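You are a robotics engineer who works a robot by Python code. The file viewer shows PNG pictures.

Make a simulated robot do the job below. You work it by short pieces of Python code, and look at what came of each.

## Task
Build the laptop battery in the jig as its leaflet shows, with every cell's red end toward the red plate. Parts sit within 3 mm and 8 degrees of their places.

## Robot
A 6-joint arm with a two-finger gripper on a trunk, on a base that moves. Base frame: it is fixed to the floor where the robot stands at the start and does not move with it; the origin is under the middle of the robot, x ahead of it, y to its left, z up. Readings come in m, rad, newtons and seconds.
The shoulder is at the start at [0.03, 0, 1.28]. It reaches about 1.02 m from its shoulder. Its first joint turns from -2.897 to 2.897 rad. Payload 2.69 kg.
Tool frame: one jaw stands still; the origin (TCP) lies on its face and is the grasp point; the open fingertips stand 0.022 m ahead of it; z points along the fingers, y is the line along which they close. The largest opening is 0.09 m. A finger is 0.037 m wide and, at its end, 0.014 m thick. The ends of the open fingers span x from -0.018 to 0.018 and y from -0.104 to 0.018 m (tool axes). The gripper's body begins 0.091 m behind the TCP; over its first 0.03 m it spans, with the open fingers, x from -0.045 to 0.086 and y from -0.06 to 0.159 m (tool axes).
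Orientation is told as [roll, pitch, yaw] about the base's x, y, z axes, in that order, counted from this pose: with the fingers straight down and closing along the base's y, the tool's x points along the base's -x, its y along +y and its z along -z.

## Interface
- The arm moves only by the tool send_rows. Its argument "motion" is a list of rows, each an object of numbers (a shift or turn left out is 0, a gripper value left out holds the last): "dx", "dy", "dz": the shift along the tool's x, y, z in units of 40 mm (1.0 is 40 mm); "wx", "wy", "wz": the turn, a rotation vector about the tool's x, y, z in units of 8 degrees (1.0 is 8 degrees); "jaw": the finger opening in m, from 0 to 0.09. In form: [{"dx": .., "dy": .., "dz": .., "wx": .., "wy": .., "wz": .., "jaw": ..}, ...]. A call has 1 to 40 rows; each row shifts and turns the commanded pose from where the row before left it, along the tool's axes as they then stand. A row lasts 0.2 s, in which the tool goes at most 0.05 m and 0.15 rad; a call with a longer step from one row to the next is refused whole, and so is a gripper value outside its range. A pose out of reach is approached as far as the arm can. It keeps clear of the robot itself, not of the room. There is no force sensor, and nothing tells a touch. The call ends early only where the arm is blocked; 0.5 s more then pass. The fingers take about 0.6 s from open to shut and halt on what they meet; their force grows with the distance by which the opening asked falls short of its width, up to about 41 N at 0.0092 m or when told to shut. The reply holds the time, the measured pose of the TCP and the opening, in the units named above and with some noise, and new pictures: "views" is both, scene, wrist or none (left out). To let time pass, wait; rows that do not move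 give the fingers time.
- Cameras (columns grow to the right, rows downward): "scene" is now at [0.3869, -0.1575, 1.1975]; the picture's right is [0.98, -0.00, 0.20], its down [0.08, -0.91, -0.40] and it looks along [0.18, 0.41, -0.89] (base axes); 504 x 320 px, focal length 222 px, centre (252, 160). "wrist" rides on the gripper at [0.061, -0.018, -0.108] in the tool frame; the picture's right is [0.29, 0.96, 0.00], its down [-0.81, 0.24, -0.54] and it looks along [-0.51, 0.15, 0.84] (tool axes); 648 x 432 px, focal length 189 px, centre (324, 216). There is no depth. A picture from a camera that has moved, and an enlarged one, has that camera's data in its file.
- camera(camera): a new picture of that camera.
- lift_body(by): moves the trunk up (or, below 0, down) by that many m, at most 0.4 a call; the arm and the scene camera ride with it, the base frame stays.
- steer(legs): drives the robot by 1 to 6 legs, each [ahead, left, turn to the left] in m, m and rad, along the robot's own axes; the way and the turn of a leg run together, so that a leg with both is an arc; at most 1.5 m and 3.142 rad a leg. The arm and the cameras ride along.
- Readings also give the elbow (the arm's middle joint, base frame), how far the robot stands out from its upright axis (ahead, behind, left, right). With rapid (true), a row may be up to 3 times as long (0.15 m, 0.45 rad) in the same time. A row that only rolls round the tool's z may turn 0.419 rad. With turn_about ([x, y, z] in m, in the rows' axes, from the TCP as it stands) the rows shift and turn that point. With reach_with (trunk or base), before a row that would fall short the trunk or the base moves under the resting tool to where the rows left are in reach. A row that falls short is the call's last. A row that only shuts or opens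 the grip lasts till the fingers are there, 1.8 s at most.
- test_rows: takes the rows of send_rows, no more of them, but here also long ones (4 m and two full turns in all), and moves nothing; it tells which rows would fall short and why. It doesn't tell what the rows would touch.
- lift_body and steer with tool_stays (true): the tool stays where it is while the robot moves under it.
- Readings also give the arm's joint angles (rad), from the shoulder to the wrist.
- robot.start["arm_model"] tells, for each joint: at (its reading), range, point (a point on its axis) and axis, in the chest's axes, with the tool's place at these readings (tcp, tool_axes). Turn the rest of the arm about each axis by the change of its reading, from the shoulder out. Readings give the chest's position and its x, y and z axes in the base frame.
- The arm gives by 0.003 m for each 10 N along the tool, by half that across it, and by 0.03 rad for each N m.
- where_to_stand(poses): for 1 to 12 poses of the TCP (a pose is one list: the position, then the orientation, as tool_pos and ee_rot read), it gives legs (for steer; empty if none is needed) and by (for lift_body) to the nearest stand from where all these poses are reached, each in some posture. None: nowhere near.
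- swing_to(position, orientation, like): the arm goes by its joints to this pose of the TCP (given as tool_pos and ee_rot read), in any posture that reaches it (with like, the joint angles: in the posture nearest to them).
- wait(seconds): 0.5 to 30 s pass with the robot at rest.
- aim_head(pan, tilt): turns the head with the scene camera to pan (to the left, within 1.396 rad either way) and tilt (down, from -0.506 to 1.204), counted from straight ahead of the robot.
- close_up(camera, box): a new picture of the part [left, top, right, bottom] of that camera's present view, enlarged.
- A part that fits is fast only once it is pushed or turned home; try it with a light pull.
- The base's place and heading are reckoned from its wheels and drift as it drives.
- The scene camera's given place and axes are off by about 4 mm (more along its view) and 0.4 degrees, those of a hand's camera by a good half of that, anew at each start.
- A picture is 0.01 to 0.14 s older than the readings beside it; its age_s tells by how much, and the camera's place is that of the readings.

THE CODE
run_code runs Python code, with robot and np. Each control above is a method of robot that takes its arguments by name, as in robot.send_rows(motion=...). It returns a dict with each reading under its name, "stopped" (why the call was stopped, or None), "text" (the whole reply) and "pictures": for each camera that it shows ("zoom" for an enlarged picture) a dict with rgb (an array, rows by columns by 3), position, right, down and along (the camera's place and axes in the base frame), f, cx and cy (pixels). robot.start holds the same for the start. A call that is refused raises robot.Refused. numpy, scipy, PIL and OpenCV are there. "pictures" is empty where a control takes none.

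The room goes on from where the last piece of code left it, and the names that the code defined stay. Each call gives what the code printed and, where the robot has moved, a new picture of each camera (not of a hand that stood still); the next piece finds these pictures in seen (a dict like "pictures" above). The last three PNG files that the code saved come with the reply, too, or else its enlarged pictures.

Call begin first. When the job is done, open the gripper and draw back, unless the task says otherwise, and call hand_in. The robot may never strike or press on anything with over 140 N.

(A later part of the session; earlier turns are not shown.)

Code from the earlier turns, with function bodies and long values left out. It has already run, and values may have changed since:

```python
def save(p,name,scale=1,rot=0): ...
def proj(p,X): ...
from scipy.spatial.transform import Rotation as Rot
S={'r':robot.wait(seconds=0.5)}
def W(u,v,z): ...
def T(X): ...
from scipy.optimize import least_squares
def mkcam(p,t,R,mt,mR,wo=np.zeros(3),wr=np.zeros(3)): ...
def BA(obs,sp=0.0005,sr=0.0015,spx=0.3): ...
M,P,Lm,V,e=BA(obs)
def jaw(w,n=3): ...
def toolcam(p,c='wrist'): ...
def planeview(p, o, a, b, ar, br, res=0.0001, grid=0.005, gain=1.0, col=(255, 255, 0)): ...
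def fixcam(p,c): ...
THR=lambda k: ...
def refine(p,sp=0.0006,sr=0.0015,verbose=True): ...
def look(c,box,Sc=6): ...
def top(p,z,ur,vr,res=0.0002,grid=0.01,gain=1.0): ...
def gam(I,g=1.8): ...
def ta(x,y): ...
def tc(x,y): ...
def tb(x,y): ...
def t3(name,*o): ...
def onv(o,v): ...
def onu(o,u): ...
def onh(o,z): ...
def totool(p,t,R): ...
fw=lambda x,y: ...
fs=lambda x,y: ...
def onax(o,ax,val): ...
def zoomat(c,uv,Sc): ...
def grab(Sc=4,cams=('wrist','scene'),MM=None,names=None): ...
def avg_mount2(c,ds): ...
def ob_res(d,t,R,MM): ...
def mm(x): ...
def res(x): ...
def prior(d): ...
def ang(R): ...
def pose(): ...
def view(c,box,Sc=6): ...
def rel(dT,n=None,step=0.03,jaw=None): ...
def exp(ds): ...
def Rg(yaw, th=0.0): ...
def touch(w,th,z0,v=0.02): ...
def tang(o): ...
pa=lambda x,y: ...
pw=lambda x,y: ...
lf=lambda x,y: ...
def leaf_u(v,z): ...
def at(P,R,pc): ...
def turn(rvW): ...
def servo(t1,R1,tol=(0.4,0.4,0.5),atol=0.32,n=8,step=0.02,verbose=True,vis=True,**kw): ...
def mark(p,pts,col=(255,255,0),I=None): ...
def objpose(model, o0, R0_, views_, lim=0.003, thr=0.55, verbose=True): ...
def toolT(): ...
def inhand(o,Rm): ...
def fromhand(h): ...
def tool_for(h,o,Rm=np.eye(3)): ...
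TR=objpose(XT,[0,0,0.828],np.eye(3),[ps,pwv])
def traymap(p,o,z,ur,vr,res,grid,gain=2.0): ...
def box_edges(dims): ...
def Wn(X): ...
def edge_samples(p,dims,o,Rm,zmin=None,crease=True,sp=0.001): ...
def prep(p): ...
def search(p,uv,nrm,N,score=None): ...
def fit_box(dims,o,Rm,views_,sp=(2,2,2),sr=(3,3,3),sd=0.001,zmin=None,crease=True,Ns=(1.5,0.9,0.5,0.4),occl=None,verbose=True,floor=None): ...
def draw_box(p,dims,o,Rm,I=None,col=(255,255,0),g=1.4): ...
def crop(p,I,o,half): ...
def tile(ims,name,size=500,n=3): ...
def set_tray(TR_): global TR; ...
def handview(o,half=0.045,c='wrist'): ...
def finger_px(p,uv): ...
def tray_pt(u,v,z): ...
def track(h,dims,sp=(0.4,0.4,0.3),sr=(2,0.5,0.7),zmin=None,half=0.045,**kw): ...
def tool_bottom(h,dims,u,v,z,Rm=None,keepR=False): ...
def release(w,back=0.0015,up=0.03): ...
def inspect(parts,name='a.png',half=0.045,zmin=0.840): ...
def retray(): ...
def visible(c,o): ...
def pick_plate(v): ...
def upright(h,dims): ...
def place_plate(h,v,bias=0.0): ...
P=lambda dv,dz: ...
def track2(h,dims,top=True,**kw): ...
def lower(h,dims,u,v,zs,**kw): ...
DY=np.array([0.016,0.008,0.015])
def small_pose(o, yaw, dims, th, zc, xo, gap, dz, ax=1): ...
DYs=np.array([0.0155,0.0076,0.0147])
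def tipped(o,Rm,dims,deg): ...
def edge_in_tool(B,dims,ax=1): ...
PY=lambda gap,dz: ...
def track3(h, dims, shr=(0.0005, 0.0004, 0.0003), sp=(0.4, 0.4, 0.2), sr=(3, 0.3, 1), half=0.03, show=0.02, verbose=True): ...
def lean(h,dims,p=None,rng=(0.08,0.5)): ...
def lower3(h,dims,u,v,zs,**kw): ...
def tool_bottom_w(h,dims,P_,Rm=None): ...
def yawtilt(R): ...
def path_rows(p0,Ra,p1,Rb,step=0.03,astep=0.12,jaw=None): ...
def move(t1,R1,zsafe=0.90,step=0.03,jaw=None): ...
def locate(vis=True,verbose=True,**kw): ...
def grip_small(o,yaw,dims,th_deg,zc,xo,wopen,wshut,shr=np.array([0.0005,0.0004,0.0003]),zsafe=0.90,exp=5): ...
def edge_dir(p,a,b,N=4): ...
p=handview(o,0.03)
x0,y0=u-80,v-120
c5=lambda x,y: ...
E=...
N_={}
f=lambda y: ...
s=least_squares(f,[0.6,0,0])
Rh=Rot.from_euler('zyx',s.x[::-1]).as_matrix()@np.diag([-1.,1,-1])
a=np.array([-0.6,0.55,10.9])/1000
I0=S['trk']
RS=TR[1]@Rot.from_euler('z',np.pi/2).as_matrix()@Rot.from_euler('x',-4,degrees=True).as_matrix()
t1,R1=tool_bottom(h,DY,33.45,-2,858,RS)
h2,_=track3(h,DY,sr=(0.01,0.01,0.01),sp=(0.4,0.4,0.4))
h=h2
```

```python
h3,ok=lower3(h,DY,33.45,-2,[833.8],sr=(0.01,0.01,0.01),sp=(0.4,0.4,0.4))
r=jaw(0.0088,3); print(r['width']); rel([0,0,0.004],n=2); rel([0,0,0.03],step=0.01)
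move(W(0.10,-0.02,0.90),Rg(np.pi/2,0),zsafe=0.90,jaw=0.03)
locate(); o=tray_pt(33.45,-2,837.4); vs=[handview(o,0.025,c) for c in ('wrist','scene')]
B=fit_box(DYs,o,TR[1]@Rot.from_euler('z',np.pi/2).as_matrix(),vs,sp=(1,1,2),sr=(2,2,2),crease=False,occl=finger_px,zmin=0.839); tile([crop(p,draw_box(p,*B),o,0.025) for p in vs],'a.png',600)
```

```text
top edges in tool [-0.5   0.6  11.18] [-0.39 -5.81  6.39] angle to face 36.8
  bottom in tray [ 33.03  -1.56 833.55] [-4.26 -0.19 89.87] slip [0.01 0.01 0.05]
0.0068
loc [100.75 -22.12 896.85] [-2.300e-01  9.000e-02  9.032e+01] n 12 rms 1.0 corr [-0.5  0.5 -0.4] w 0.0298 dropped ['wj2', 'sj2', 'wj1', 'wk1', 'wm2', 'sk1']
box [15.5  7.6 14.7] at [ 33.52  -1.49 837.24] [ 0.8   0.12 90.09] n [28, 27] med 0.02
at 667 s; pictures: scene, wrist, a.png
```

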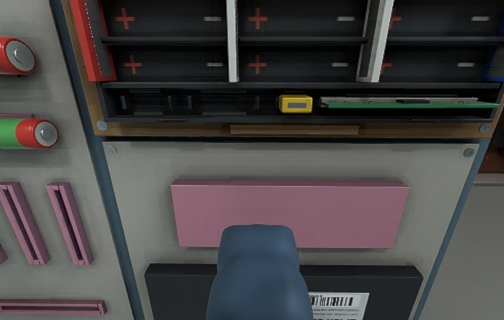

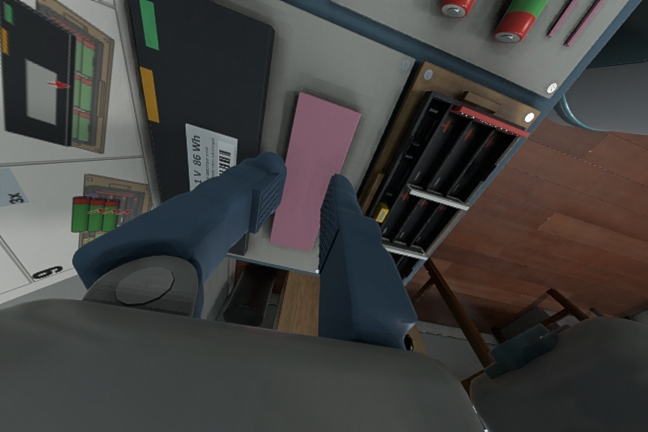

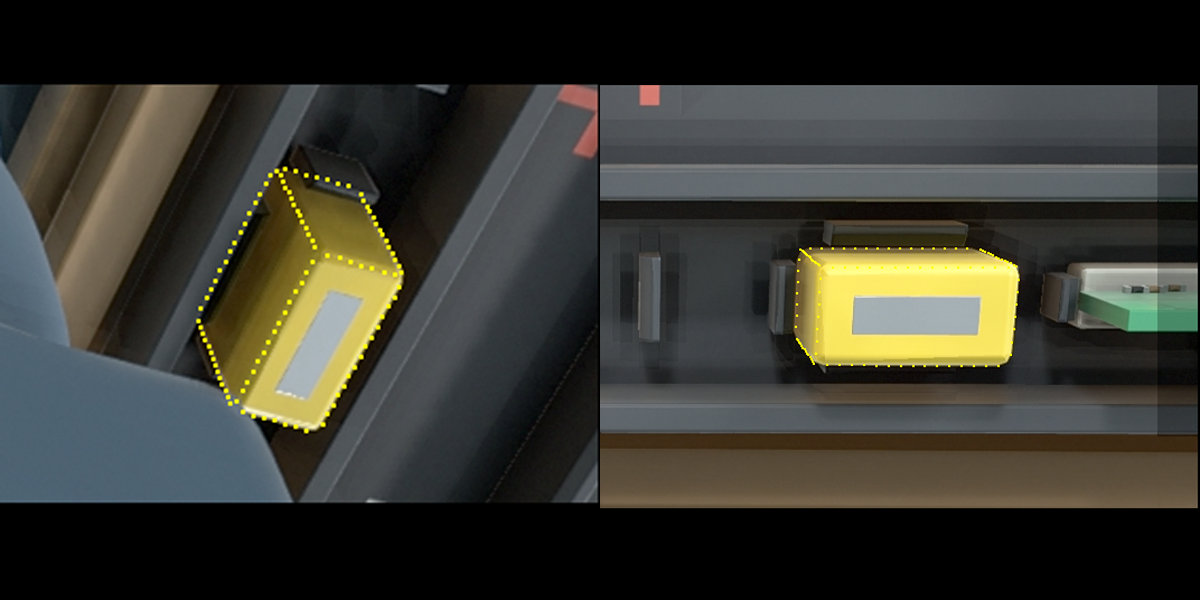

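```python
retray()
oo=np.array([0.026,-0.241,0.830]); op=np.array([0.0165,-0.346,0.831])
move(W(0.03,-0.315,0.905),Rg(0,0),zsafe=0.905,jaw=0.06); locate()
OV=[handview(oo,0.035,c) for c in ('wrist','scene')]; PV=[handview(op,0.03,'wrist')]
move(W(0.0,-0.27,0.905),Rg(-np.pi/2,0),zsafe=0.905); locate()
OV+=[handview(oo,0.035,c) for c in ('wrist','scene')]; PV+=[handview(op,0.03,'scene')]
move(W(0.02,-0.42,0.905),Rg(0,0),zsafe=0.905); locate()
PV+=[handview(op,0.03,c) for c in ('wrist','scene')]
tile([crop(p,gam(p['rgb'],1.3),oo,0.03) for p in OV]+[crop(p,gam(p['rgb'],1.3),op,0.028) for p in PV],'a.png',420,4)
```

```text
obj [2.3000e-01 7.0000e-02 8.2815e+02] [ 0.12 -0.01  0.26] n 10 rms 0.7
loc [  27.91 -313.67  907.02] [ 0.2   0.09 -0.31] n 9 rms 0.8 corr [ 0.8 -0.7  0.3] w 0.0601 dropped []
loc [-5.5000e-01 -2.7049e+02  9.0565e+02] [ -0.19  -0.23 -90.07] n 8 rms 0.5 corr [-0.4 -0.2 -0.4] w 0.0601 dropped []
loc [  20.29 -421.71  904.89] [-0.17  0.07  0.18] n 8 rms 0.9 corr [ 0.  -0.4  0.2] w 0.0601 dropped ['wm2']
at 680 s; pictures: scene, wrist, a.png
```

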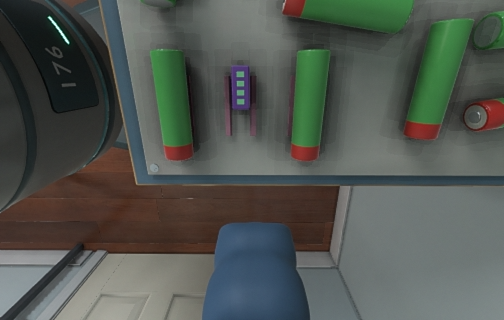

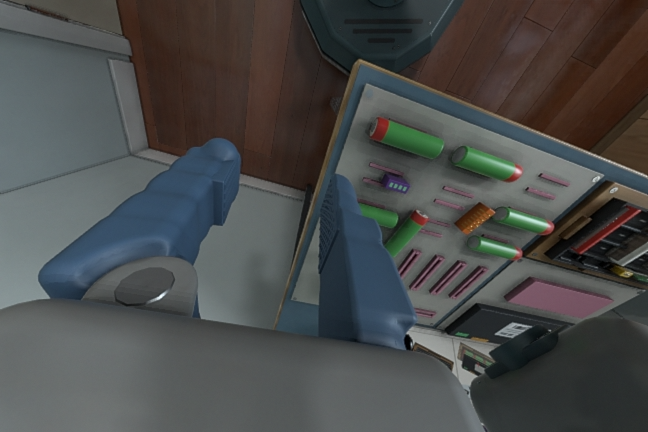

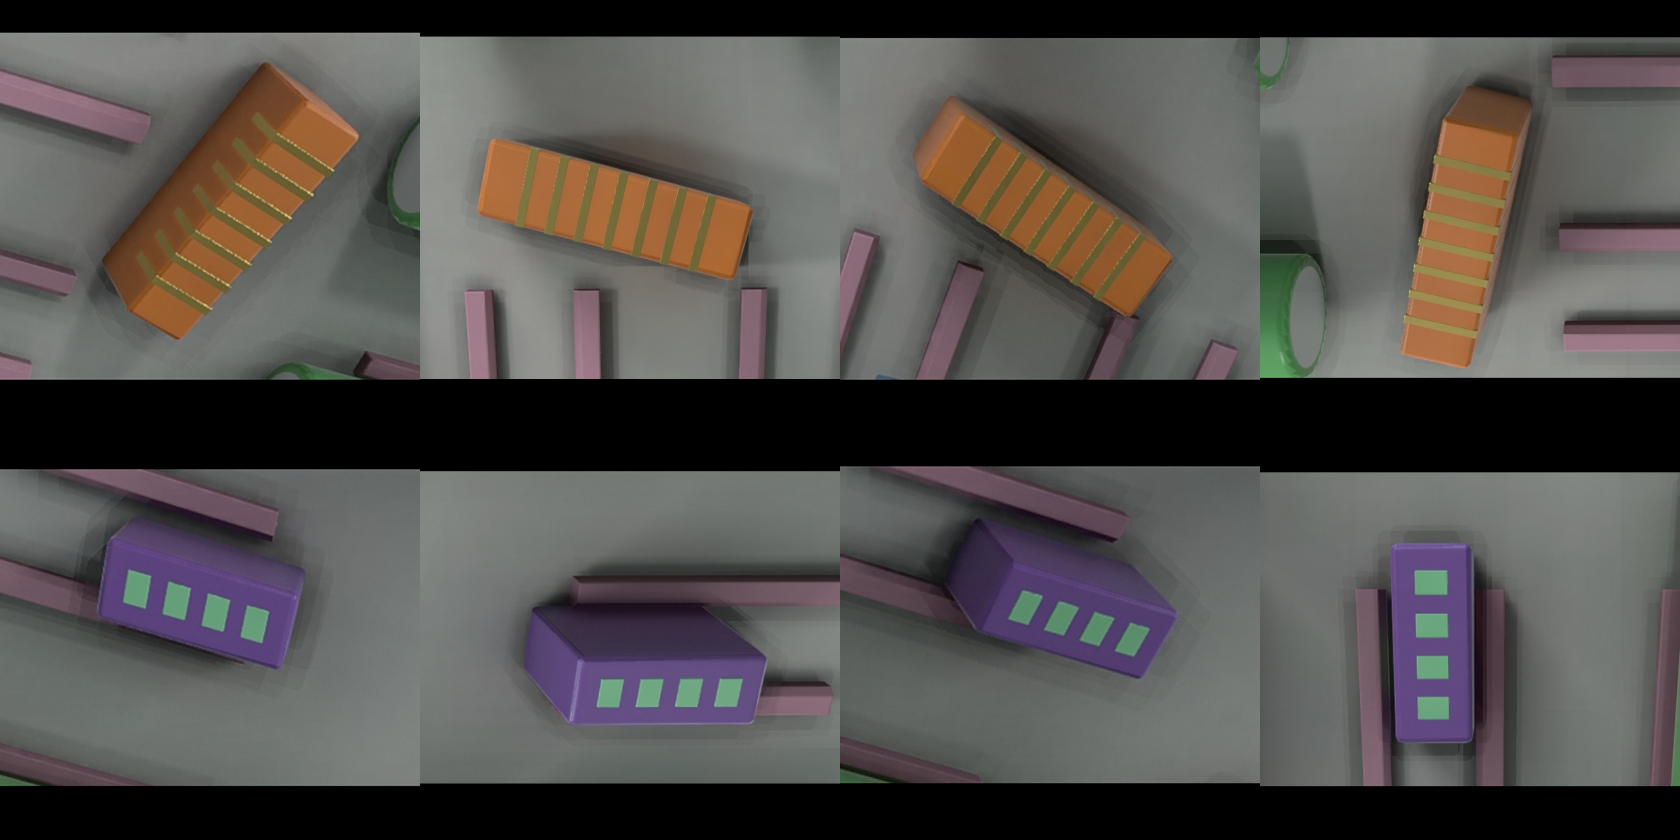

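```python
BO=fit_box([0.036,0.010,0.015],[0.0275,-0.2405,0.8305],Rot.from_euler('z',-14,degrees=True).as_matrix(),OV,sp=(2,2,2),sr=(0.1,0.1,4),sd=2,floor=0.8228,crease=False,Ns=(2.5,1.5,0.8,0.5,0.4))
BU=fit_box([0.024,0.010,0.017],[0.017,-0.346,0.8315],Rot.from_euler('z',90,degrees=True).as_matrix(),PV,sp=(2,2,2),sr=(0.1,0.1,4),sd=2,floor=0.8228,crease=False,Ns=(2.5,1.5,0.8,0.5,0.4))
tile([crop(p,draw_box(p,*BO),oo,0.03) for p in OV]+[crop(p,draw_box(p,*BU),op,0.028) for p in PV],'a.png',420,4)
```

```text
box [35.65  9.85 16.62] at [  23.99 -240.65  831.14] [  0.06   0.02 -14.72] n [120, 88, 104, 120] med 0.06
box [23.5   7.12 17.22] at [  17.45 -347.58  831.39] [-4.000e-02 -2.000e-02  8.996e+01] n [32, 49, 24, 39] med 0.06
at 680 s; pictures: a.png
```

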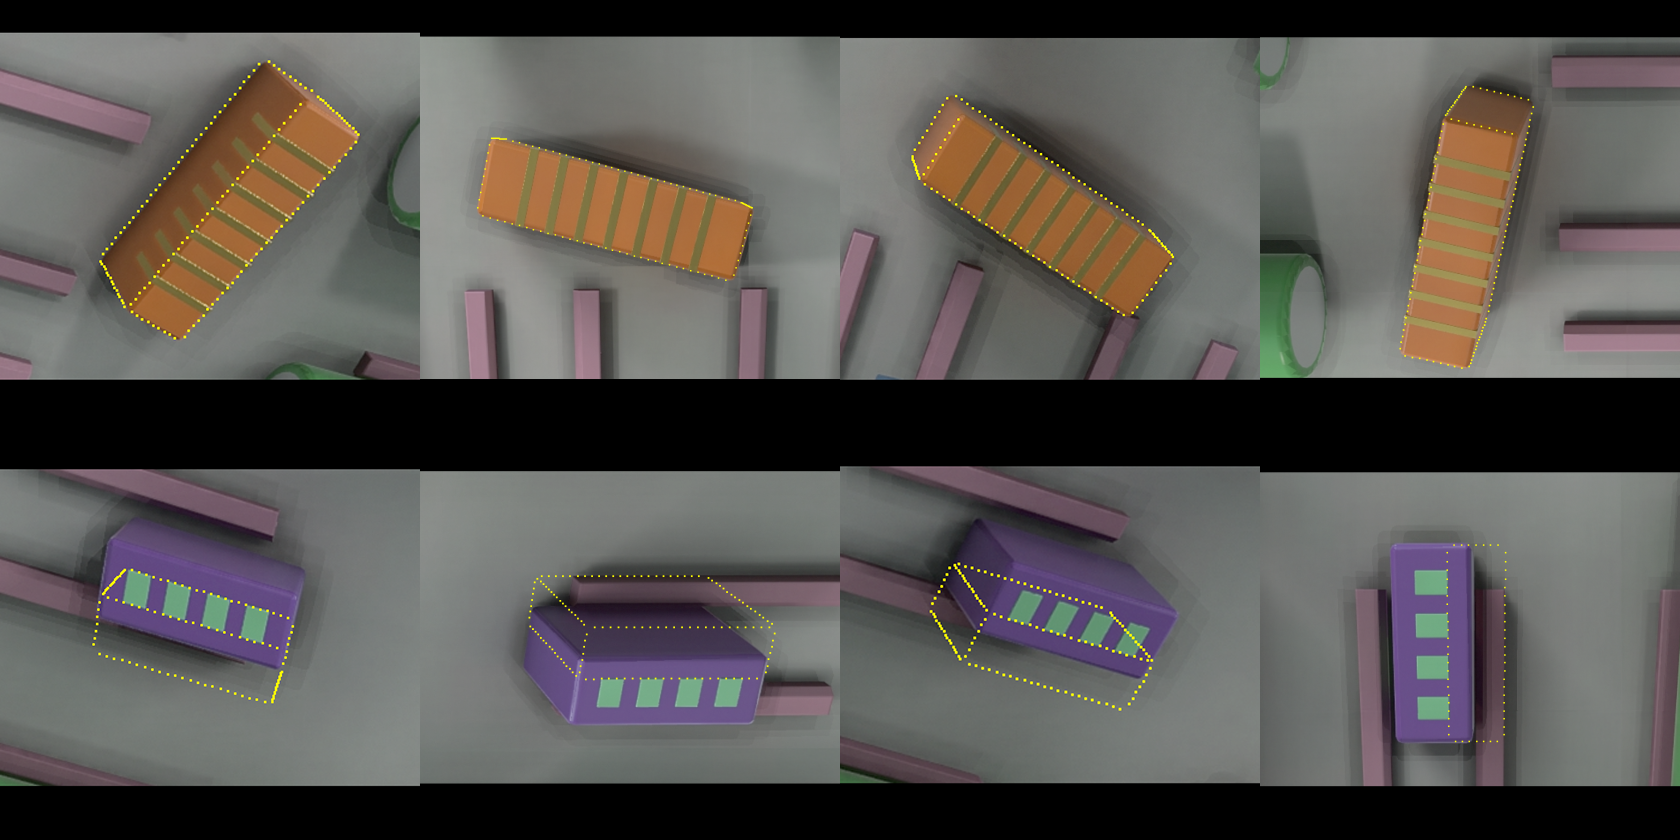

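```python
BU=fit_box([0.0236,0.0098,0.0167],[0.012,-0.3476,0.8312],Rot.from_euler('z',90,degrees=True).as_matrix(),PV,sp=(2,2,2),sr=(0.1,0.1,4),sd=1,floor=0.8228,crease=False,Ns=(1.5,0.8,0.5,0.4))
for nm,o_ in [('s left',fs(96,235)),('s left2',fs(110,170)),('s left3',fs(115,310))]:
    print(nm,[onax(o_,1,y) for y in (-0.025,-0.029,-0.033)])
for nm,o_ in [('w top',fw(290,115)),('w far ball',fw(275,672))]:
    print(nm,[onax(o_,2,z) for z in (0.004,0.008,0.012)])
# cell model fit: cylinder silhouettes and end rims
def cyl_pts(p,o,ax,r,Lc):
    c=T(p['position']); e=c-o; e-=ax*(e@ax); dist=np.linalg.norm(e); e/=dist; b=np.cross(ax,e); out=[]
    ca=r/dist; sa=np.sqrt(1-ca*ca)
    for sg in (-1,1):
        n=e*ca+sg*b*sa
        for s in np.linspace(-0.46,0.46,34): out.append((s,n,ax))
    for end in (-1,1):
        vis=(c-o-ax*end*Lc/2)@ax*end>0
        for a in np.radians(np.linspace(-75,75,22)):
            n=(-1 if vis else 1)*e*np.cos(a)+b*np.sin(a)
            if (o+n*r)[2]<o[2]-0.55*r: continue
            out.append((end*0.5,n,np.cross(ax,n)))
    return out
def fit_cell(o,yaw,views_,r=0.0091,Lc=0.0648,pitch=0.0,sp=(2,2,1),sr=(4,0.1),sd=(0.001,0.001),Ns=(2.5,1.5,0.8,0.5),occl=None,verbose=True,mask=None):
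    o0=np.array(o,float); y=np.zeros(7)
    def un(y):
        a,b=yaw+y[3],pitch+y[4]; return o0+y[:3],np.array([np.cos(a)*np.cos(b),np.sin(a)*np.cos(b),np.sin(b)]),r+y[5],Lc+y[6]
    for Nmm in Ns:
        o,ax,rr,LL=un(y); data=[]
        for p in views_:
            sm=cyl_pts(p,o,ax,rr,LL); s=np.array([a[0] for a in sm]); n=np.array([a[1] for a in sm]); dr=np.array([a[2] for a in sm])
            X=o+s[:,None]*LL*ax+n*rr; uv=proj(p,Wn(X)); tg=proj(p,Wn(X+dr*1e-4))-uv; tg/=np.linalg.norm(tg,axis=1)[:,None]; nr=np.c_[-tg[:,1],tg[:,0]]
            sc=p['f']/((Wn(o)-p['position'])@p['along'])/1000
            d,ok=search(p,uv,nr,max(2,Nmm*sc))
            if occl: ok&=~occl(p,uv)
            if mask: ok&=mask(X)
            data.append((p,s[ok],n[ok],(uv+d[:,None]*nr)[ok],nr[ok],sc))
        def f(y):
            o,ax,rr,LL=un(y)
            e=np.concatenate([((proj(p,Wn(o+s[:,None]*LL*ax+n*rr))-q)*nr).sum(1)/sc/0.2 for p,s,n,q,nr,sc in data if len(s)])
            e=e/np.sqrt(1+(e/(Nmm*2.0))**2)**0.8
            return np.concatenate([e,y[:3]/(np.array(sp)/1000),y[3:5]/np.radians(sr),y[5:]/(np.array(sd)/1000)])
        s_=least_squares(f,y,x_scale=0.001); y=s_.x
    o,ax,rr,LL=un(y)
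    if verbose: print('cell',np.round(o*1000,2),'yaw %.2f pitch %.2f r %.2f L %.2f'%(np.degrees(yaw+y[3]),np.degrees(pitch+y[4]),rr*1000,LL*1000),[len(a[1]) for a in data],'med %.2f'%np.median(abs(s_.fun[:-7])*0.2))
    return o,ax,rr,LL
def draw_cell(p,C,I=None,g=1.3):
    I=gam(p['rgb'],g).copy() if I is None else I; o,ax,r,Lc=C
    for s,n,_ in cyl_pts(p,*C):
        u,v=proj(p,Wn(o+s*Lc*ax+n*r))
        if 0<=u<I.shape[1]-1 and 0<=v<I.shape[0]-1: I[int(v-0.5):int(v-0.5)+2,int(u-0.5):int(u-0.5)+2]=(255,255,0)
    return I
vv=[V[0,'scene'],V[0,'wrist'],V[6,'scene'],V[3,'scene'],V[5,'wrist'],V[5,'scene']]
init={'A':(12.5,-185,90),'B':(55,-185,90),'C':(-28,-272,90),'D':(-28,-358,-90),'E':(55,-358,-90),'F':(68,-304,172),'G':(127,-345,-90),'H':(180,-313,6),'I':(190,-357,-170)}
CELL={}; I=None; c0=T(V[0,'scene']['position'])
for k,(u,v,yw) in init.items():
    o=np.array([u,v,838])/1000; o=c0+(o-c0)*(c0[2]-0.832)/(c0[2]-0.838); print(k,end=' ')
    C=fit_cell(o,np.radians(yw),vv[:1],sp=(3,3,0.1)  ,verbose=False)
    CELL[k]=fit_cell(C[0],np.arctan2(C[1][1],C[1][0]),vv,sd=(0.5,1),Ns=(1.5,0.8,0.6)); I=draw_cell(vv[0],CELL[k],I)
save(I[130:900,260:1120],'a.png',1.3)
```

```text
box [23.53  9.82 16.7 ] at [  11.93 -347.65  831.16] [-1.400e-01 -2.000e-02  8.983e+01] n [83, 96, 96, 64] med 0.06
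s left [array([ 22.8, -25. ,   0.4]), array([ 22.1, -29. ,   4.4]), array([ 21.3, -33. ,   8.4])]
s left2 [array([ 22.4, -25. ,   5.9]), array([ 21.7, -29. ,  10.2]), array([ 20.9, -33. ,  14.5])]
s left3 [array([ 21.5, -25. ,  -4.7]), array([ 20.7, -29. ,  -1. ]), array([ 19.9, -33. ,   2.8])]
w top [array([ 23.8, -30.8,   4. ]), array([ 22.6, -31.2,   8. ]), array([ 21.3, -31.6,  12. ])]
w far ball [array([-20.7, -23.4,   4. ]), array([-23.5, -23.6,   8. ]), array([-26.3, -23.8,  12. ])]
A cell [  10.21 -184.46  831.87] yaw 89.98 pitch -0.04 r 9.24 L 63.50 [95, 97, 112, 112, 96, 96] med 0.06
B cell [  53.83 -184.44  831.9 ] yaw 89.93 pitch -0.09 r 9.24 L 63.47 [95, 96, 112, 112, 95, 97] med 0.07
C cell [ -31.94 -272.39  831.63] yaw 89.96 pitch 0.01 r 9.22 L 63.63 [112, 95, 97, 96, 112, 40] med 0.07
D cell [ -30.34 -359.72  831.8 ] yaw -90.04 pitch -0.07 r 9.25 L 63.00 [95, 64, 97, 96, 58, 0] med 0.06
E cell [  53.78 -359.6   831.73] yaw -90.01 pitch -0.23 r 9.26 L 63.58 [96, 112, 97, 96, 96, 0] med 0.09
F cell [  67.91 -305.24  831.84] yaw 171.56 pitch 0.11 r 9.25 L 63.61 [96, 112, 112, 96, 96, 0] med 0.06
G cell [ 127.68 -345.44  831.84] yaw -90.63 pitch -0.14 r 9.25 L 62.95 [96, 96, 96, 97, 97, 0] med 0.07
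H cell [ 180.74 -314.68  831.61] yaw 6.23 pitch -0.15 r 9.25 L 63.06 [96, 27, 97, 45, 96, 0] med 0.07
I cell [ 190.7  -359.65  831.83] yaw -170.03 pitch 0.08 r 9.22 L 63.00 [97, 96, 98, 36, 97, 0] med 0.11
at 680 s; pictures: a.png
```

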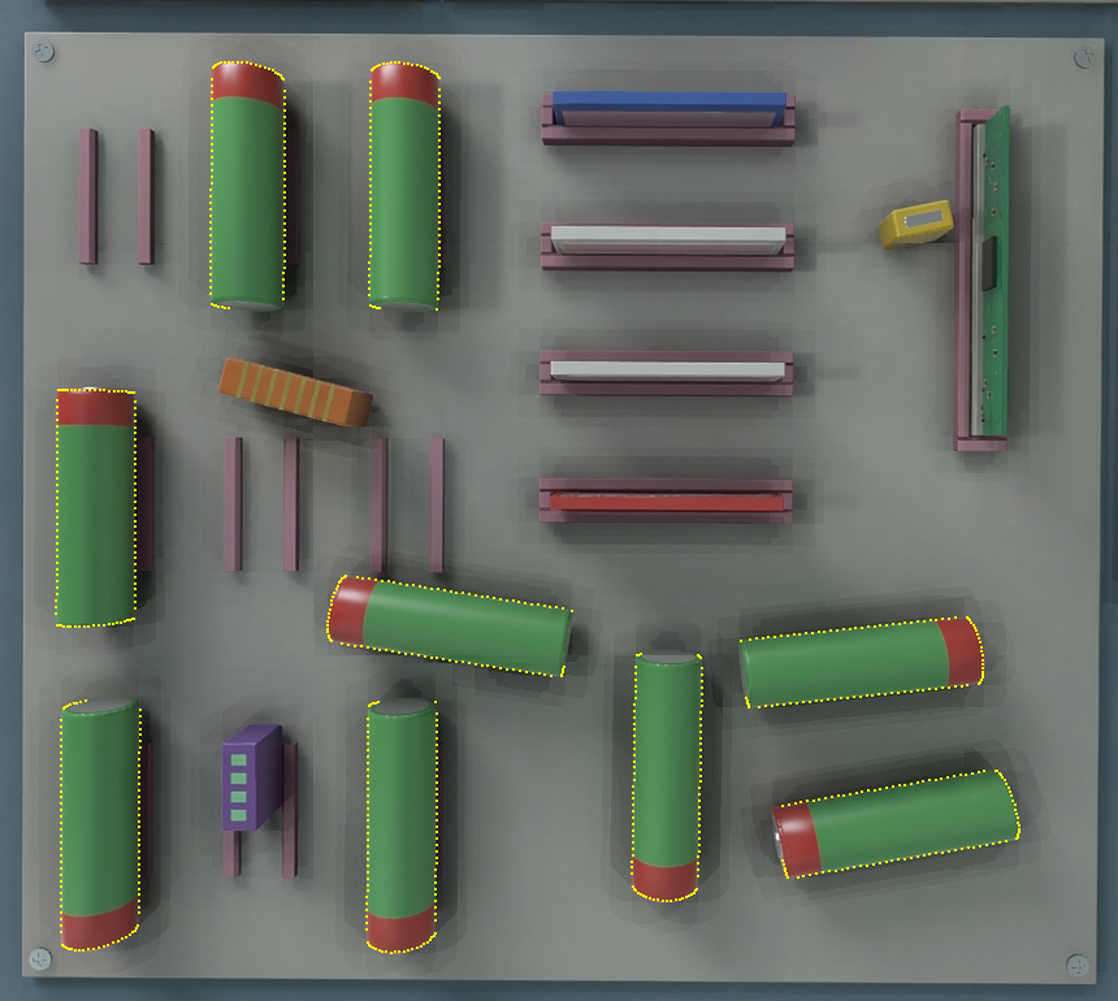

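```python
DO=np.array([0.010,0.036,0.017]); SHR=np.array([0.0002,0.0004,0.0003])
def grip_long(o,yaw,dims,th_deg,zc,xo,wopen,wshut,zsafe=0.90):
    th=np.radians(th_deg); Rm=Rot.from_euler('z',yaw).as_matrix(); o=o.copy(); ds=dims-SHR
    P=lambda gap,dz:small_pose(o,yaw,dims,th,zc,xo,gap,dz)
    ytol=lambda a,b,z:(abs(np.cos(yaw))*a+abs(np.sin(yaw))*b,abs(np.cos(yaw))*b+abs(np.sin(yaw))*a,z)
    move(*P(2.2,22),jaw=wopen,zsafe=zsafe); servo(*P(2.2,22),tol=(0.8,0.8,1.0),atol=0.3)
    servo(*P(2.2,10),tol=(0.7,0.7,0.8))
    p=handview(o,0.04); Ba=fit_box(ds,o,Rm,[p],sp=(0.7,0.7,0.05),sr=(0.1,0.1,0.5),crease=False,occl=finger_px); o[:2]=Ba[1][:2]; I0=crop(p,draw_box(p,*Ba,g=1.5),o,0.04)
    servo(*P(1.8,0),tol=(0.7,0.7,0.6)); servo(*P(0.7,0.0),tol=ytol(0.8,0.45,0.4))
    p=handview(o,0.04); Ba=fit_box(ds,o,Ba[2],[p],sp=(0.7,0.7,0.05),sr=(0.1,0.1,1),crease=False,occl=finger_px); a,b=edge_in_tool(Ba,dims)
    h=inhand(*Ba[1:]); h=(h[0]+[0,(0.3-a[1])/1000,0],h[1])
    r=jaw(wshut,3); print('w',r['width']); locate(verbose=False)
    h,_=track3(h,dims,shr=SHR,sr=(1,1,1),sp=(0.5,0.5,0.1),show=0.04,half=0.04); I1=S['trk']
    rel([0,0,0.004],n=2); rel([0,0,0.02],n=2); locate(verbose=False)
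    h1,_=track3(h,dims,shr=SHR,sr=(1,1,1),sp=(0.5,0.5,0.1),show=0.04,half=0.04); print('w',S['r']['width'])
    tile([I0,I1,S['trk']],'a.png',530); return h1
HO=grip_long(np.array([BO[1][0],BO[1][1],0.8312]),np.radians(75.3),DO,9,15,-5,0.042,0.032)
```

```text
servo it 1 at [   6.1  -241.44  876.48] err [-0.66  0.48  0.04] rot err [-0.06 -0.09 -0.26] w 0.0419
servo it 2 at [   5.96 -241.22  863.99] err [-0.51  0.27  0.53] rot err [-0.06 -0.09 -0.27] w 0.0419
box [ 9.8 35.6 16.7] at [  24.17 -240.56  831.19] [-3.000e-02 -3.000e-02  7.528e+01] n [120] med 0.07
servo it 2 at [   6.53 -240.96  854.34] err [-0.51 -0.01  0.18] rot err [-0.06 -0.1  -0.27] w 0.0419
servo it 0 at [   6.53 -240.96  854.34] err [ 0.56 -0.29  0.18] rot err [-0.06 -0.1  -0.27] w 0.0419
box [ 9.8 35.6 16.7] at [  24.21 -240.54  831.19] [-4.000e-02 -5.000e-02  7.536e+01] n [120] med 0.08
top edges in tool [-4.89 -1.26 14.63] [ -5.09 -36.82   9.01] angle to face 9.0
w 0.0348
top edges in tool [-4.57  0.36 14.77] [ -4.59 -35.16   8.93] angle to face 9.3
  bottom in tray [  21.28 -239.98  822.79] [-0.36 -1.01 74.83] slip [0.26 0.02 0.02]
top edges in tool [-4.46  0.39 14.76] [ -4.52 -35.14   8.97] angle to face 9.3
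  bottom in tray [  22.41 -240.31  846.98] [-0.26 -1.6  74.9 ] slip [-0.    0.04  0.01]
w 0.0348
at 693 s; pictures: scene, wrist, a.png
```

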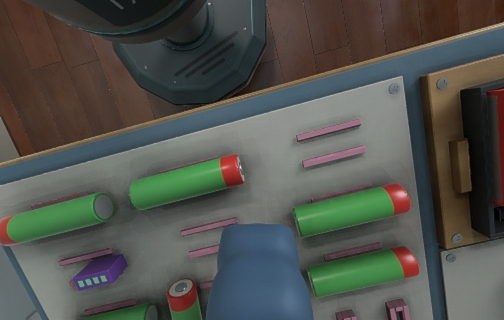

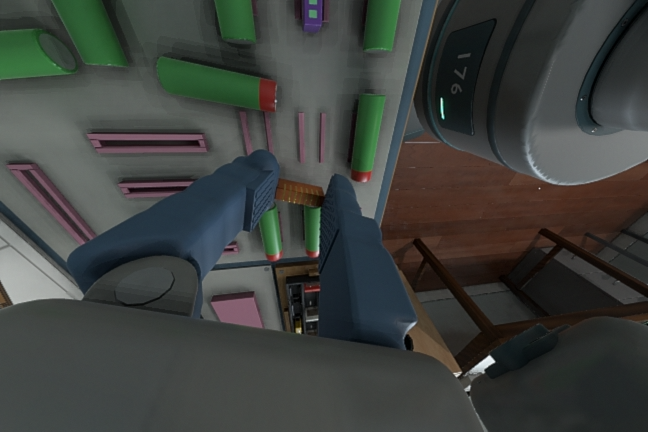

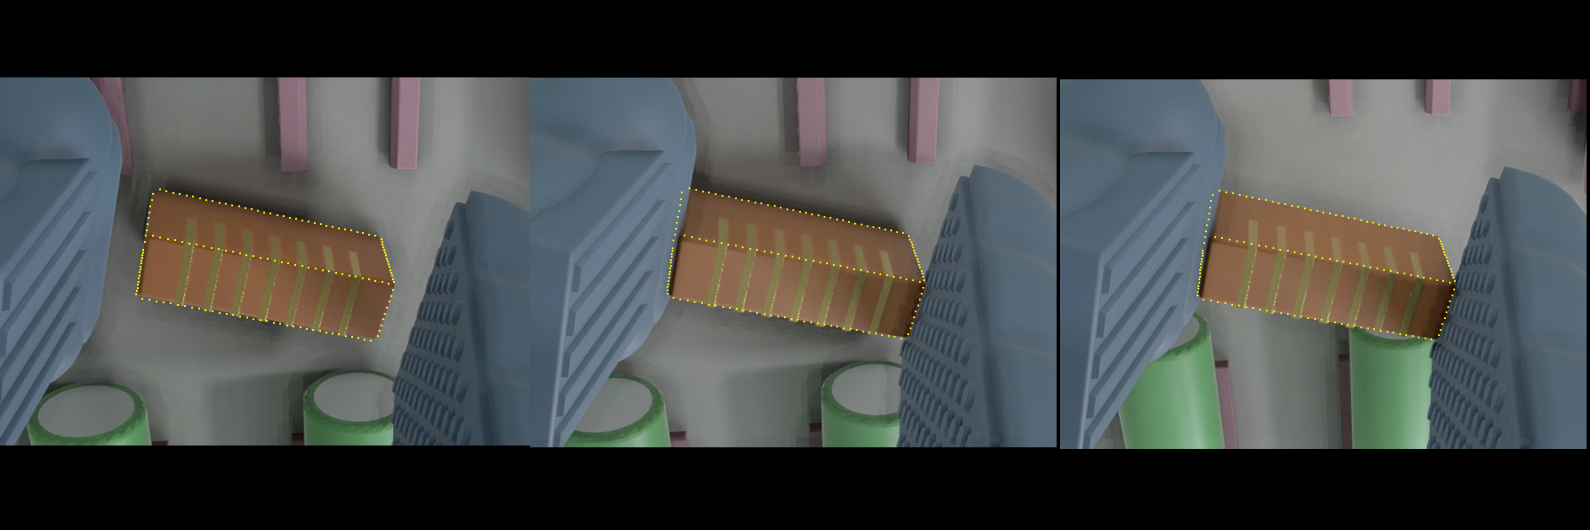

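```python
def level_side(h,dims):
    o,Rm=fromhand(h); tp=o+Rm[:,2]*dims[2]/2; e=Rot.from_matrix(Rm).as_euler('xyz'); Rn=Rot.from_euler('xyz',[e[0],0,e[2]]).as_matrix()
    return inhand(tp-Rn[:,2]*dims[2]/2,Rn)
KW=dict(shr=SHR,sr=(0.5,0.05,0.5),sp=(0.5,0.5,0.1),show=0.035,half=0.04)
def place_long(h,dims,u,v,zs):
    h=level_side(h,dims)
    move(*tool_bottom(h,dims,u,v,858),zsafe=0.895); locate()
    h,_=track3(h,dims,**KW)
    servo(*tool_bottom(h,dims,u,v,846),tol=(0.6,0.6,0.8),atol=0.3); _,_=track3(h,dims,**KW); I0=S['trk']
    servo(*tool_bottom(h,dims,u,v,838,keepR=True),tol=(0.3,0.3,0.7),n=14)
    h,ok=lower3(h,dims,u,v,zs,**KW); tile([I0,S['trk']],'a.png',700); return h,ok
HO,ok=place_long(HO,DO,33.45,-42.0,[835.6,834.2])
```

```text
loc [ 27.72 -24.31 889.39] [ 9.17 -0.18  0.35] n 19 rms 0.7 corr [-0.1 -0.1 -0. ] w 0.0348 dropped []
top edges in tool [-4.76  0.6  14.82] [ -4.82 -34.92   9.01] angle to face 9.3
  bottom in tray [ 32.36 -39.58 857.9 ] [-0.12 -0.41  0.18] slip [-0.3   0.21  0.05]
servo it 2 at [ 29.3  -26.9  877.58] err [-0.2   0.12 -0.04] rot err [-0.18 -0.17  0.15] w 0.0348
top edges in tool [-4.77  0.62 14.85] [ -4.82 -34.91   9.04] angle to face 9.3
  bottom in tray [ 33.63 -42.18 846.05] [-0.18  0.13  0.16] slip [-0.01  0.02  0.03]
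servo it 14 at [ 28.21 -26.98 870.59] err [ 0.92  0.29 -1.08] rot err [ 0.04  0.01 -0.01] w 0.0348
top edges in tool [-4.75  0.63 14.88] [ -4.86 -34.89   9.03] angle to face 9.4
  bottom in tray [ 32.76 -41.77 835.49] [-0.27  0.14  0.24] slip [-0.02  0.02  0.04]
top edges in tool [-4.72  0.63 14.89] [ -4.83 -34.89   9.02] angle to face 9.4
  bottom in tray [ 32.81 -42.07 835.01] [-0.46  0.2   0.12] slip [0.01 0.02 0.04]
at 715 s; pictures: scene, wrist, a.png
```

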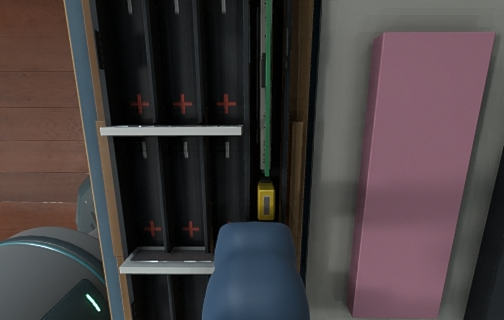

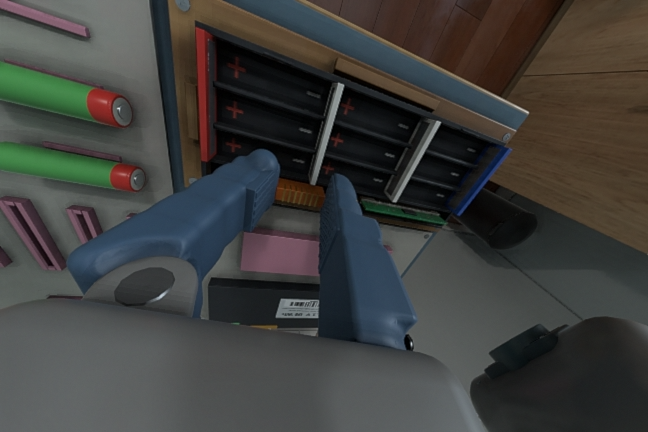

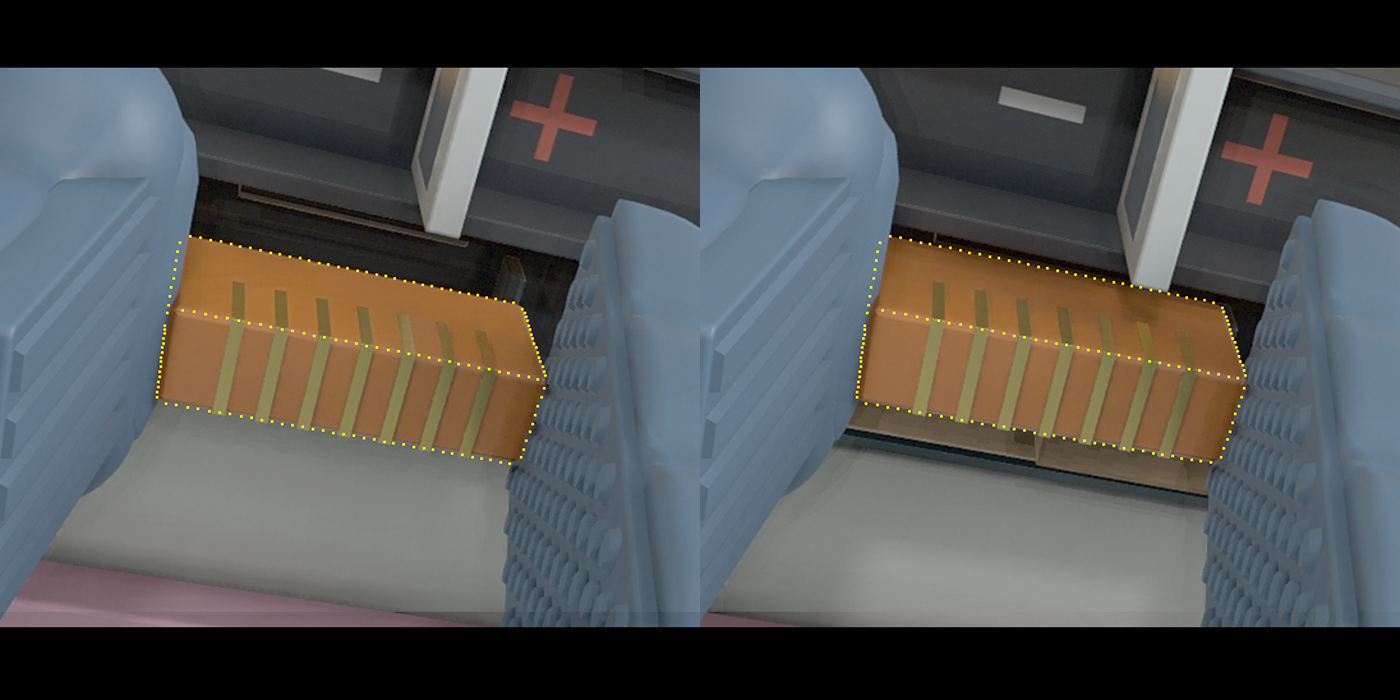

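```python
rel([0.0007,0,-0.0005]); locate(); _,bt=track3(HO,DO,**KW)
if bt[2]>834.6 or abs(bt[0]-33.45)>0.45:
    rel([np.clip((33.45-bt[0])/1000,-0.0006,0.0006),np.clip((-42-bt[1])/1000,-0.0005,0.0005),-0.0005]); locate(); _,bt=track3(HO,DO,**KW)
save(S['trk'],'a.png',1.3)
```

```text
loc [ 29.08 -26.44 865.85] [ 8.8   0.5  -0.13] n 12 rms 1.0 corr [-0.4  0.1 -0.3] w 0.0348 dropped ['wj2', 'wj4', 'wj3']
top edges in tool [-4.76  0.63 14.88] [ -4.87 -34.89   9.03] angle to face 9.4
  bottom in tray [ 33.24 -41.93 834.37] [-0.55  0.26 -0.22] slip [-0.03  0.02  0.04]
at 716 s; pictures: scene, wrist, a.png
```

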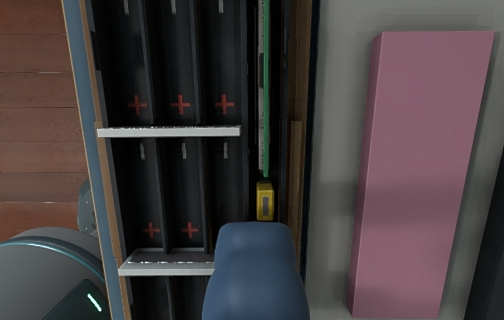

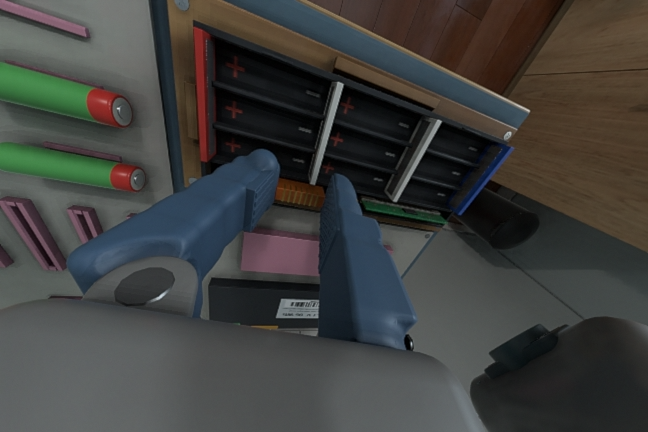

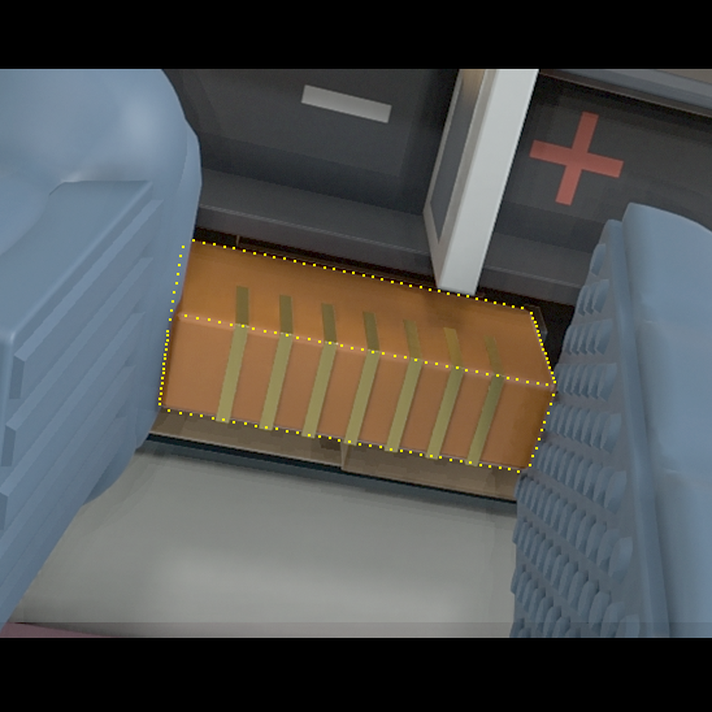

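```python
r=jaw(0.038,3); print(r['width']); rel([0,0,0.004],n=2); rel([0,0,0.03],step=0.01)
move(W(0.05,-0.115,0.90),Rg(0,0),zsafe=0.90,jaw=0.03)
retray(); inspect([(DO-SHR,33.45,-42.0)],half=0.04);
```

```text
0.0365
obj [ 2.6000e-01 -3.7000e-01  8.2799e+02] [ 0.06 -0.07  0.42] n 9 rms 0.3
loc [  48.8  -114.21  899.52] [ 0.15 -0.09  0.01] n 21 rms 0.5 corr [0.1 0.4 0.1] w 0.0298 dropped ['wj4', 'sj1']
part centre in tray [ 33.26 -42.03] want (33.45, -42.0) top z 846.51 want 846.60 [-0.55 -0.62 -0.2 ]
at 722 s; pictures: scene, wrist, a.png
```

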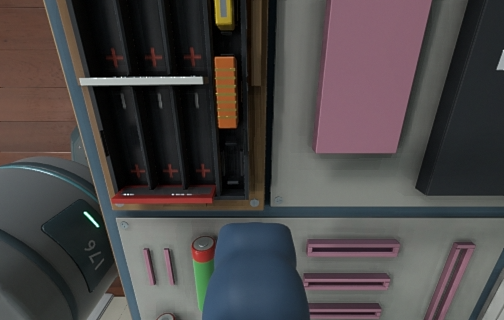

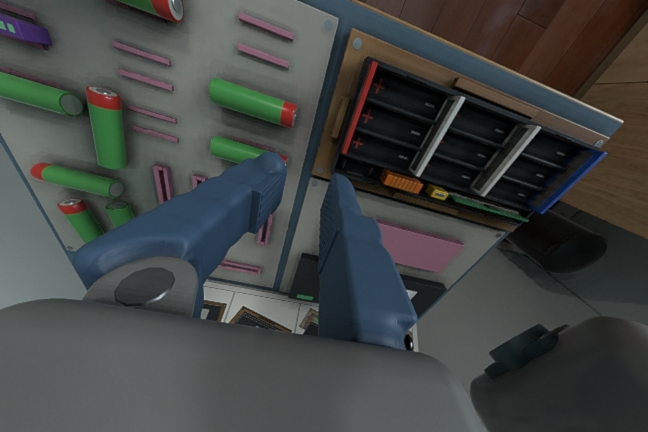

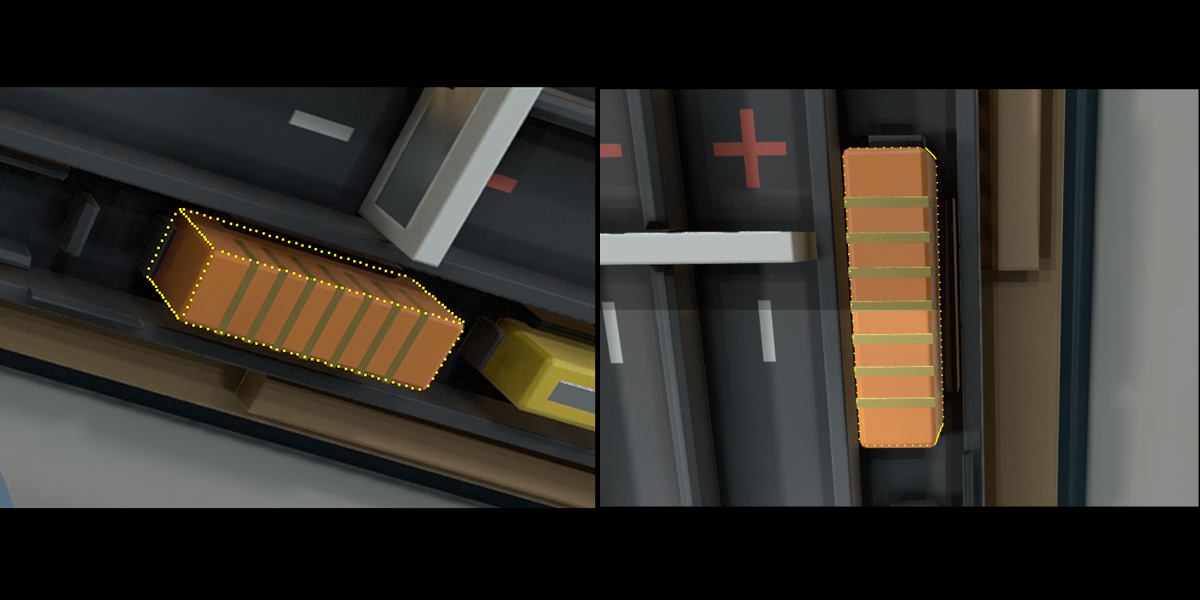

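```python
DU=np.array([0.010,0.024,0.017])
HU=grip_long(np.array([BU[1][0],BU[1][1],0.8312]),np.radians(-0.17),DU,13,14.0,0,0.030,0.020)
```

```text
servo it 1 at [  12.14 -337.32  874.86] err [-0.17  0.71  0.48] rot err [-0.06 -0.02  0.21] w 0.0298
servo it 2 at [  12.55 -336.    863.09] err [-0.58 -0.6   0.26] rot err [-0.04 -0.03  0.2 ] w 0.0298
box [ 9.8 23.6 16.7] at [  12.02 -347.73  831.19] [ 0.01 -0.05 -0.05] n [81] med 0.06
servo it 4 at [  11.89 -336.59  852.75] err [ 0.15 -0.49  0.6 ] rot err [-0.07 -0.01  0.2 ] w 0.0298
servo it 2 at [  11.86 -338.13  853.34] err [ 0.18 -0.05 -0.  ] rot err [-0.03 -0.03  0.2 ] w 0.0298
box [ 9.8 23.6 16.7] at [  12.06 -347.72  831.18] [ 0.02 -0.08 -0.32] n [96] med 0.08
top edges in tool [-0.25 -0.72 13.85] [ -0.11 -24.11   8.47] angle to face 13.0
w 0.0229
top edges in tool [ 0.19  0.1  13.89] [  0.07 -23.26   8.38] angle to face 13.3
  bottom in tray [   9.49 -346.93  822.76] [-0.3  -1.83 -0.07] slip [ 0.04 -0.23 -0.04]
top edges in tool [ 0.21  0.2  13.91] [ 2.000e-02 -2.316e+01  8.410e+00] angle to face 13.2
  bottom in tray [  11.17 -346.42  845.92] [-0.24 -2.02  0.08] slip [-0.04  0.11  0.03]
w 0.0229
at 737 s; pictures: scene, wrist, a.png
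```

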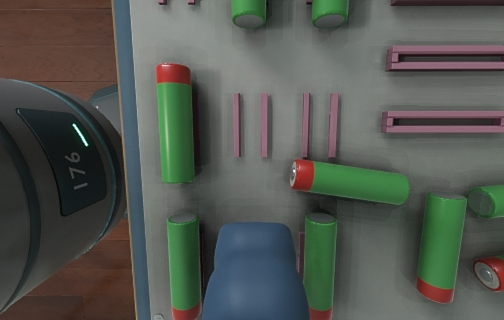

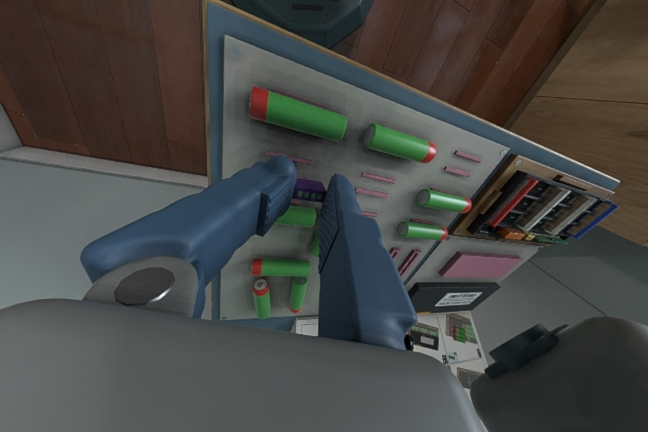

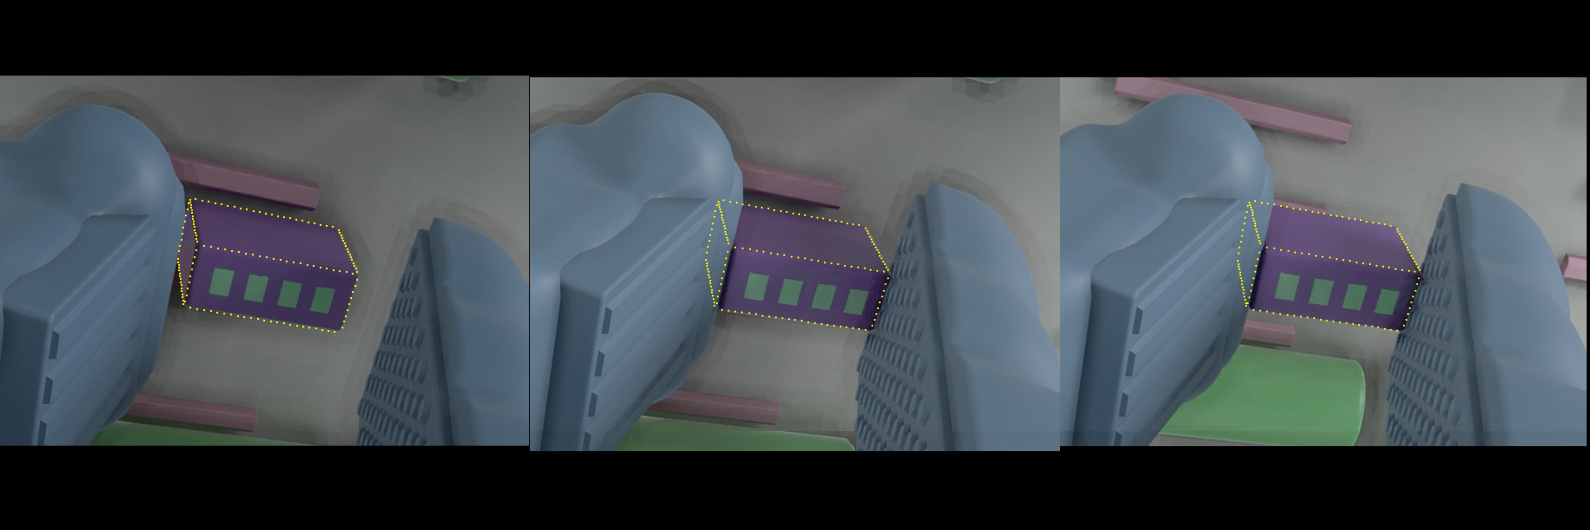

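```python
HU=level_side(HU,DU)
move(*tool_bottom_w(HU,DU,[110,-30,850]),zsafe=0.895); locate()
servo(*tool_bottom_w(HU,DU,[110,-30,836]),tol=(2,2,0.7))
servo(*tool_bottom_w(HU,DU,[110,-30,833.2]),tol=(3,3,0.4))
o,Rm=fromhand(HU); jaw(0.027,3); rel([0,0.001,0.002]); rel([0,0,0.02],step=0.01); jaw(0.034,2); rel([0,0.006,0]); locate()
o[2]=0.8329+0.0085; p=handview(o,0.04); B=fit_box(DU-SHR,o,Rm,[p],sp=(1,1,0.05),sr=(0.1,0.1,2),crease=False,occl=finger_px)
HU=grip_long(B[1],Rot.from_matrix(B[2]).as_euler('xyz')[2],DU,15,15.0,12.0,0.030,0.020,zsafe=0.885)
```

```text
loc [109.27 -22.48 880.21] [1.29e+01 5.00e-02 1.00e-02] n 8 rms 0.6 corr [ 0.9  0.  -0. ] w 0.0229 dropped ['wj4']
servo it 3 at [109.69 -20.66 865.81] err [ 0.44 -0.54  0.63] rot err [-0.03 -0.02  0.  ] w 0.0229
servo it 1 at [109.38 -20.83 863.5 ] err [ 0.75 -0.35  0.14] rot err [0.01 0.03 0.01] w 0.0229
loc [109.25 -13.53 885.37] [12.76  0.08  0.02] n 11 rms 0.7 corr [ 0.4  0.  -0.1] w 0.0333 dropped ['wj3', 'sj4', 'wj4']
box [ 9.8 23.6 16.7] at [110.03 -30.01 841.39] [-0.36 -0.05 -0.18] n [71] med 0.06
servo it 5 at [122.67 -20.08 886.98] err [-0.6   0.34 -0.6 ] rot err [0.15 0.01 0.23] w 0.0296
servo it 1 at [122.62 -20.39 874.82] err [-0.55  0.65 -0.44] rot err [0.1  0.02 0.23] w 0.0296
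box [ 9.8 23.6 16.7] at [109.98 -29.86 841.38] [ 0.01 -0.06 -0.35] n [94] med 0.06
servo it 1 at [122.02 -19.54 864.53] err [-0.01 -0.44 -0.15] rot err [0.12 0.01 0.23] w 0.0296
servo it 3 at [122.05 -21.51 864.11] err [-0.05  0.44  0.27] rot err [0.13 0.02 0.22] w 0.0296
box [ 9.8 23.6 16.7] at [109.98 -29.9  841.38] [ 0.01 -0.11 -0.5 ] n [84] med 0.06
top edges in tool [12.   -0.22 14.66] [ 12.23 -23.39   8.4 ] angle to face 15.1
w 0.0231
top edges in tool [11.92  0.48 14.72] [ 11.82 -22.68   8.44] angle to face 15.2
  bottom in tray [109.71 -29.87 832.66] [-0.08 -0.88 -0.14] slip [-0.37  0.18  0.05]
top edges in tool [11.96  0.38 14.68] [ 11.87 -22.8    8.46] angle to face 15.0
  bottom in tray [109.99 -29.26 857.36] [ 0.07 -1.13 -0.17] slip [ 0.01 -0.08 -0.01]
w 0.0231
at 766 s; pictures: scene, wrist, a.png
```

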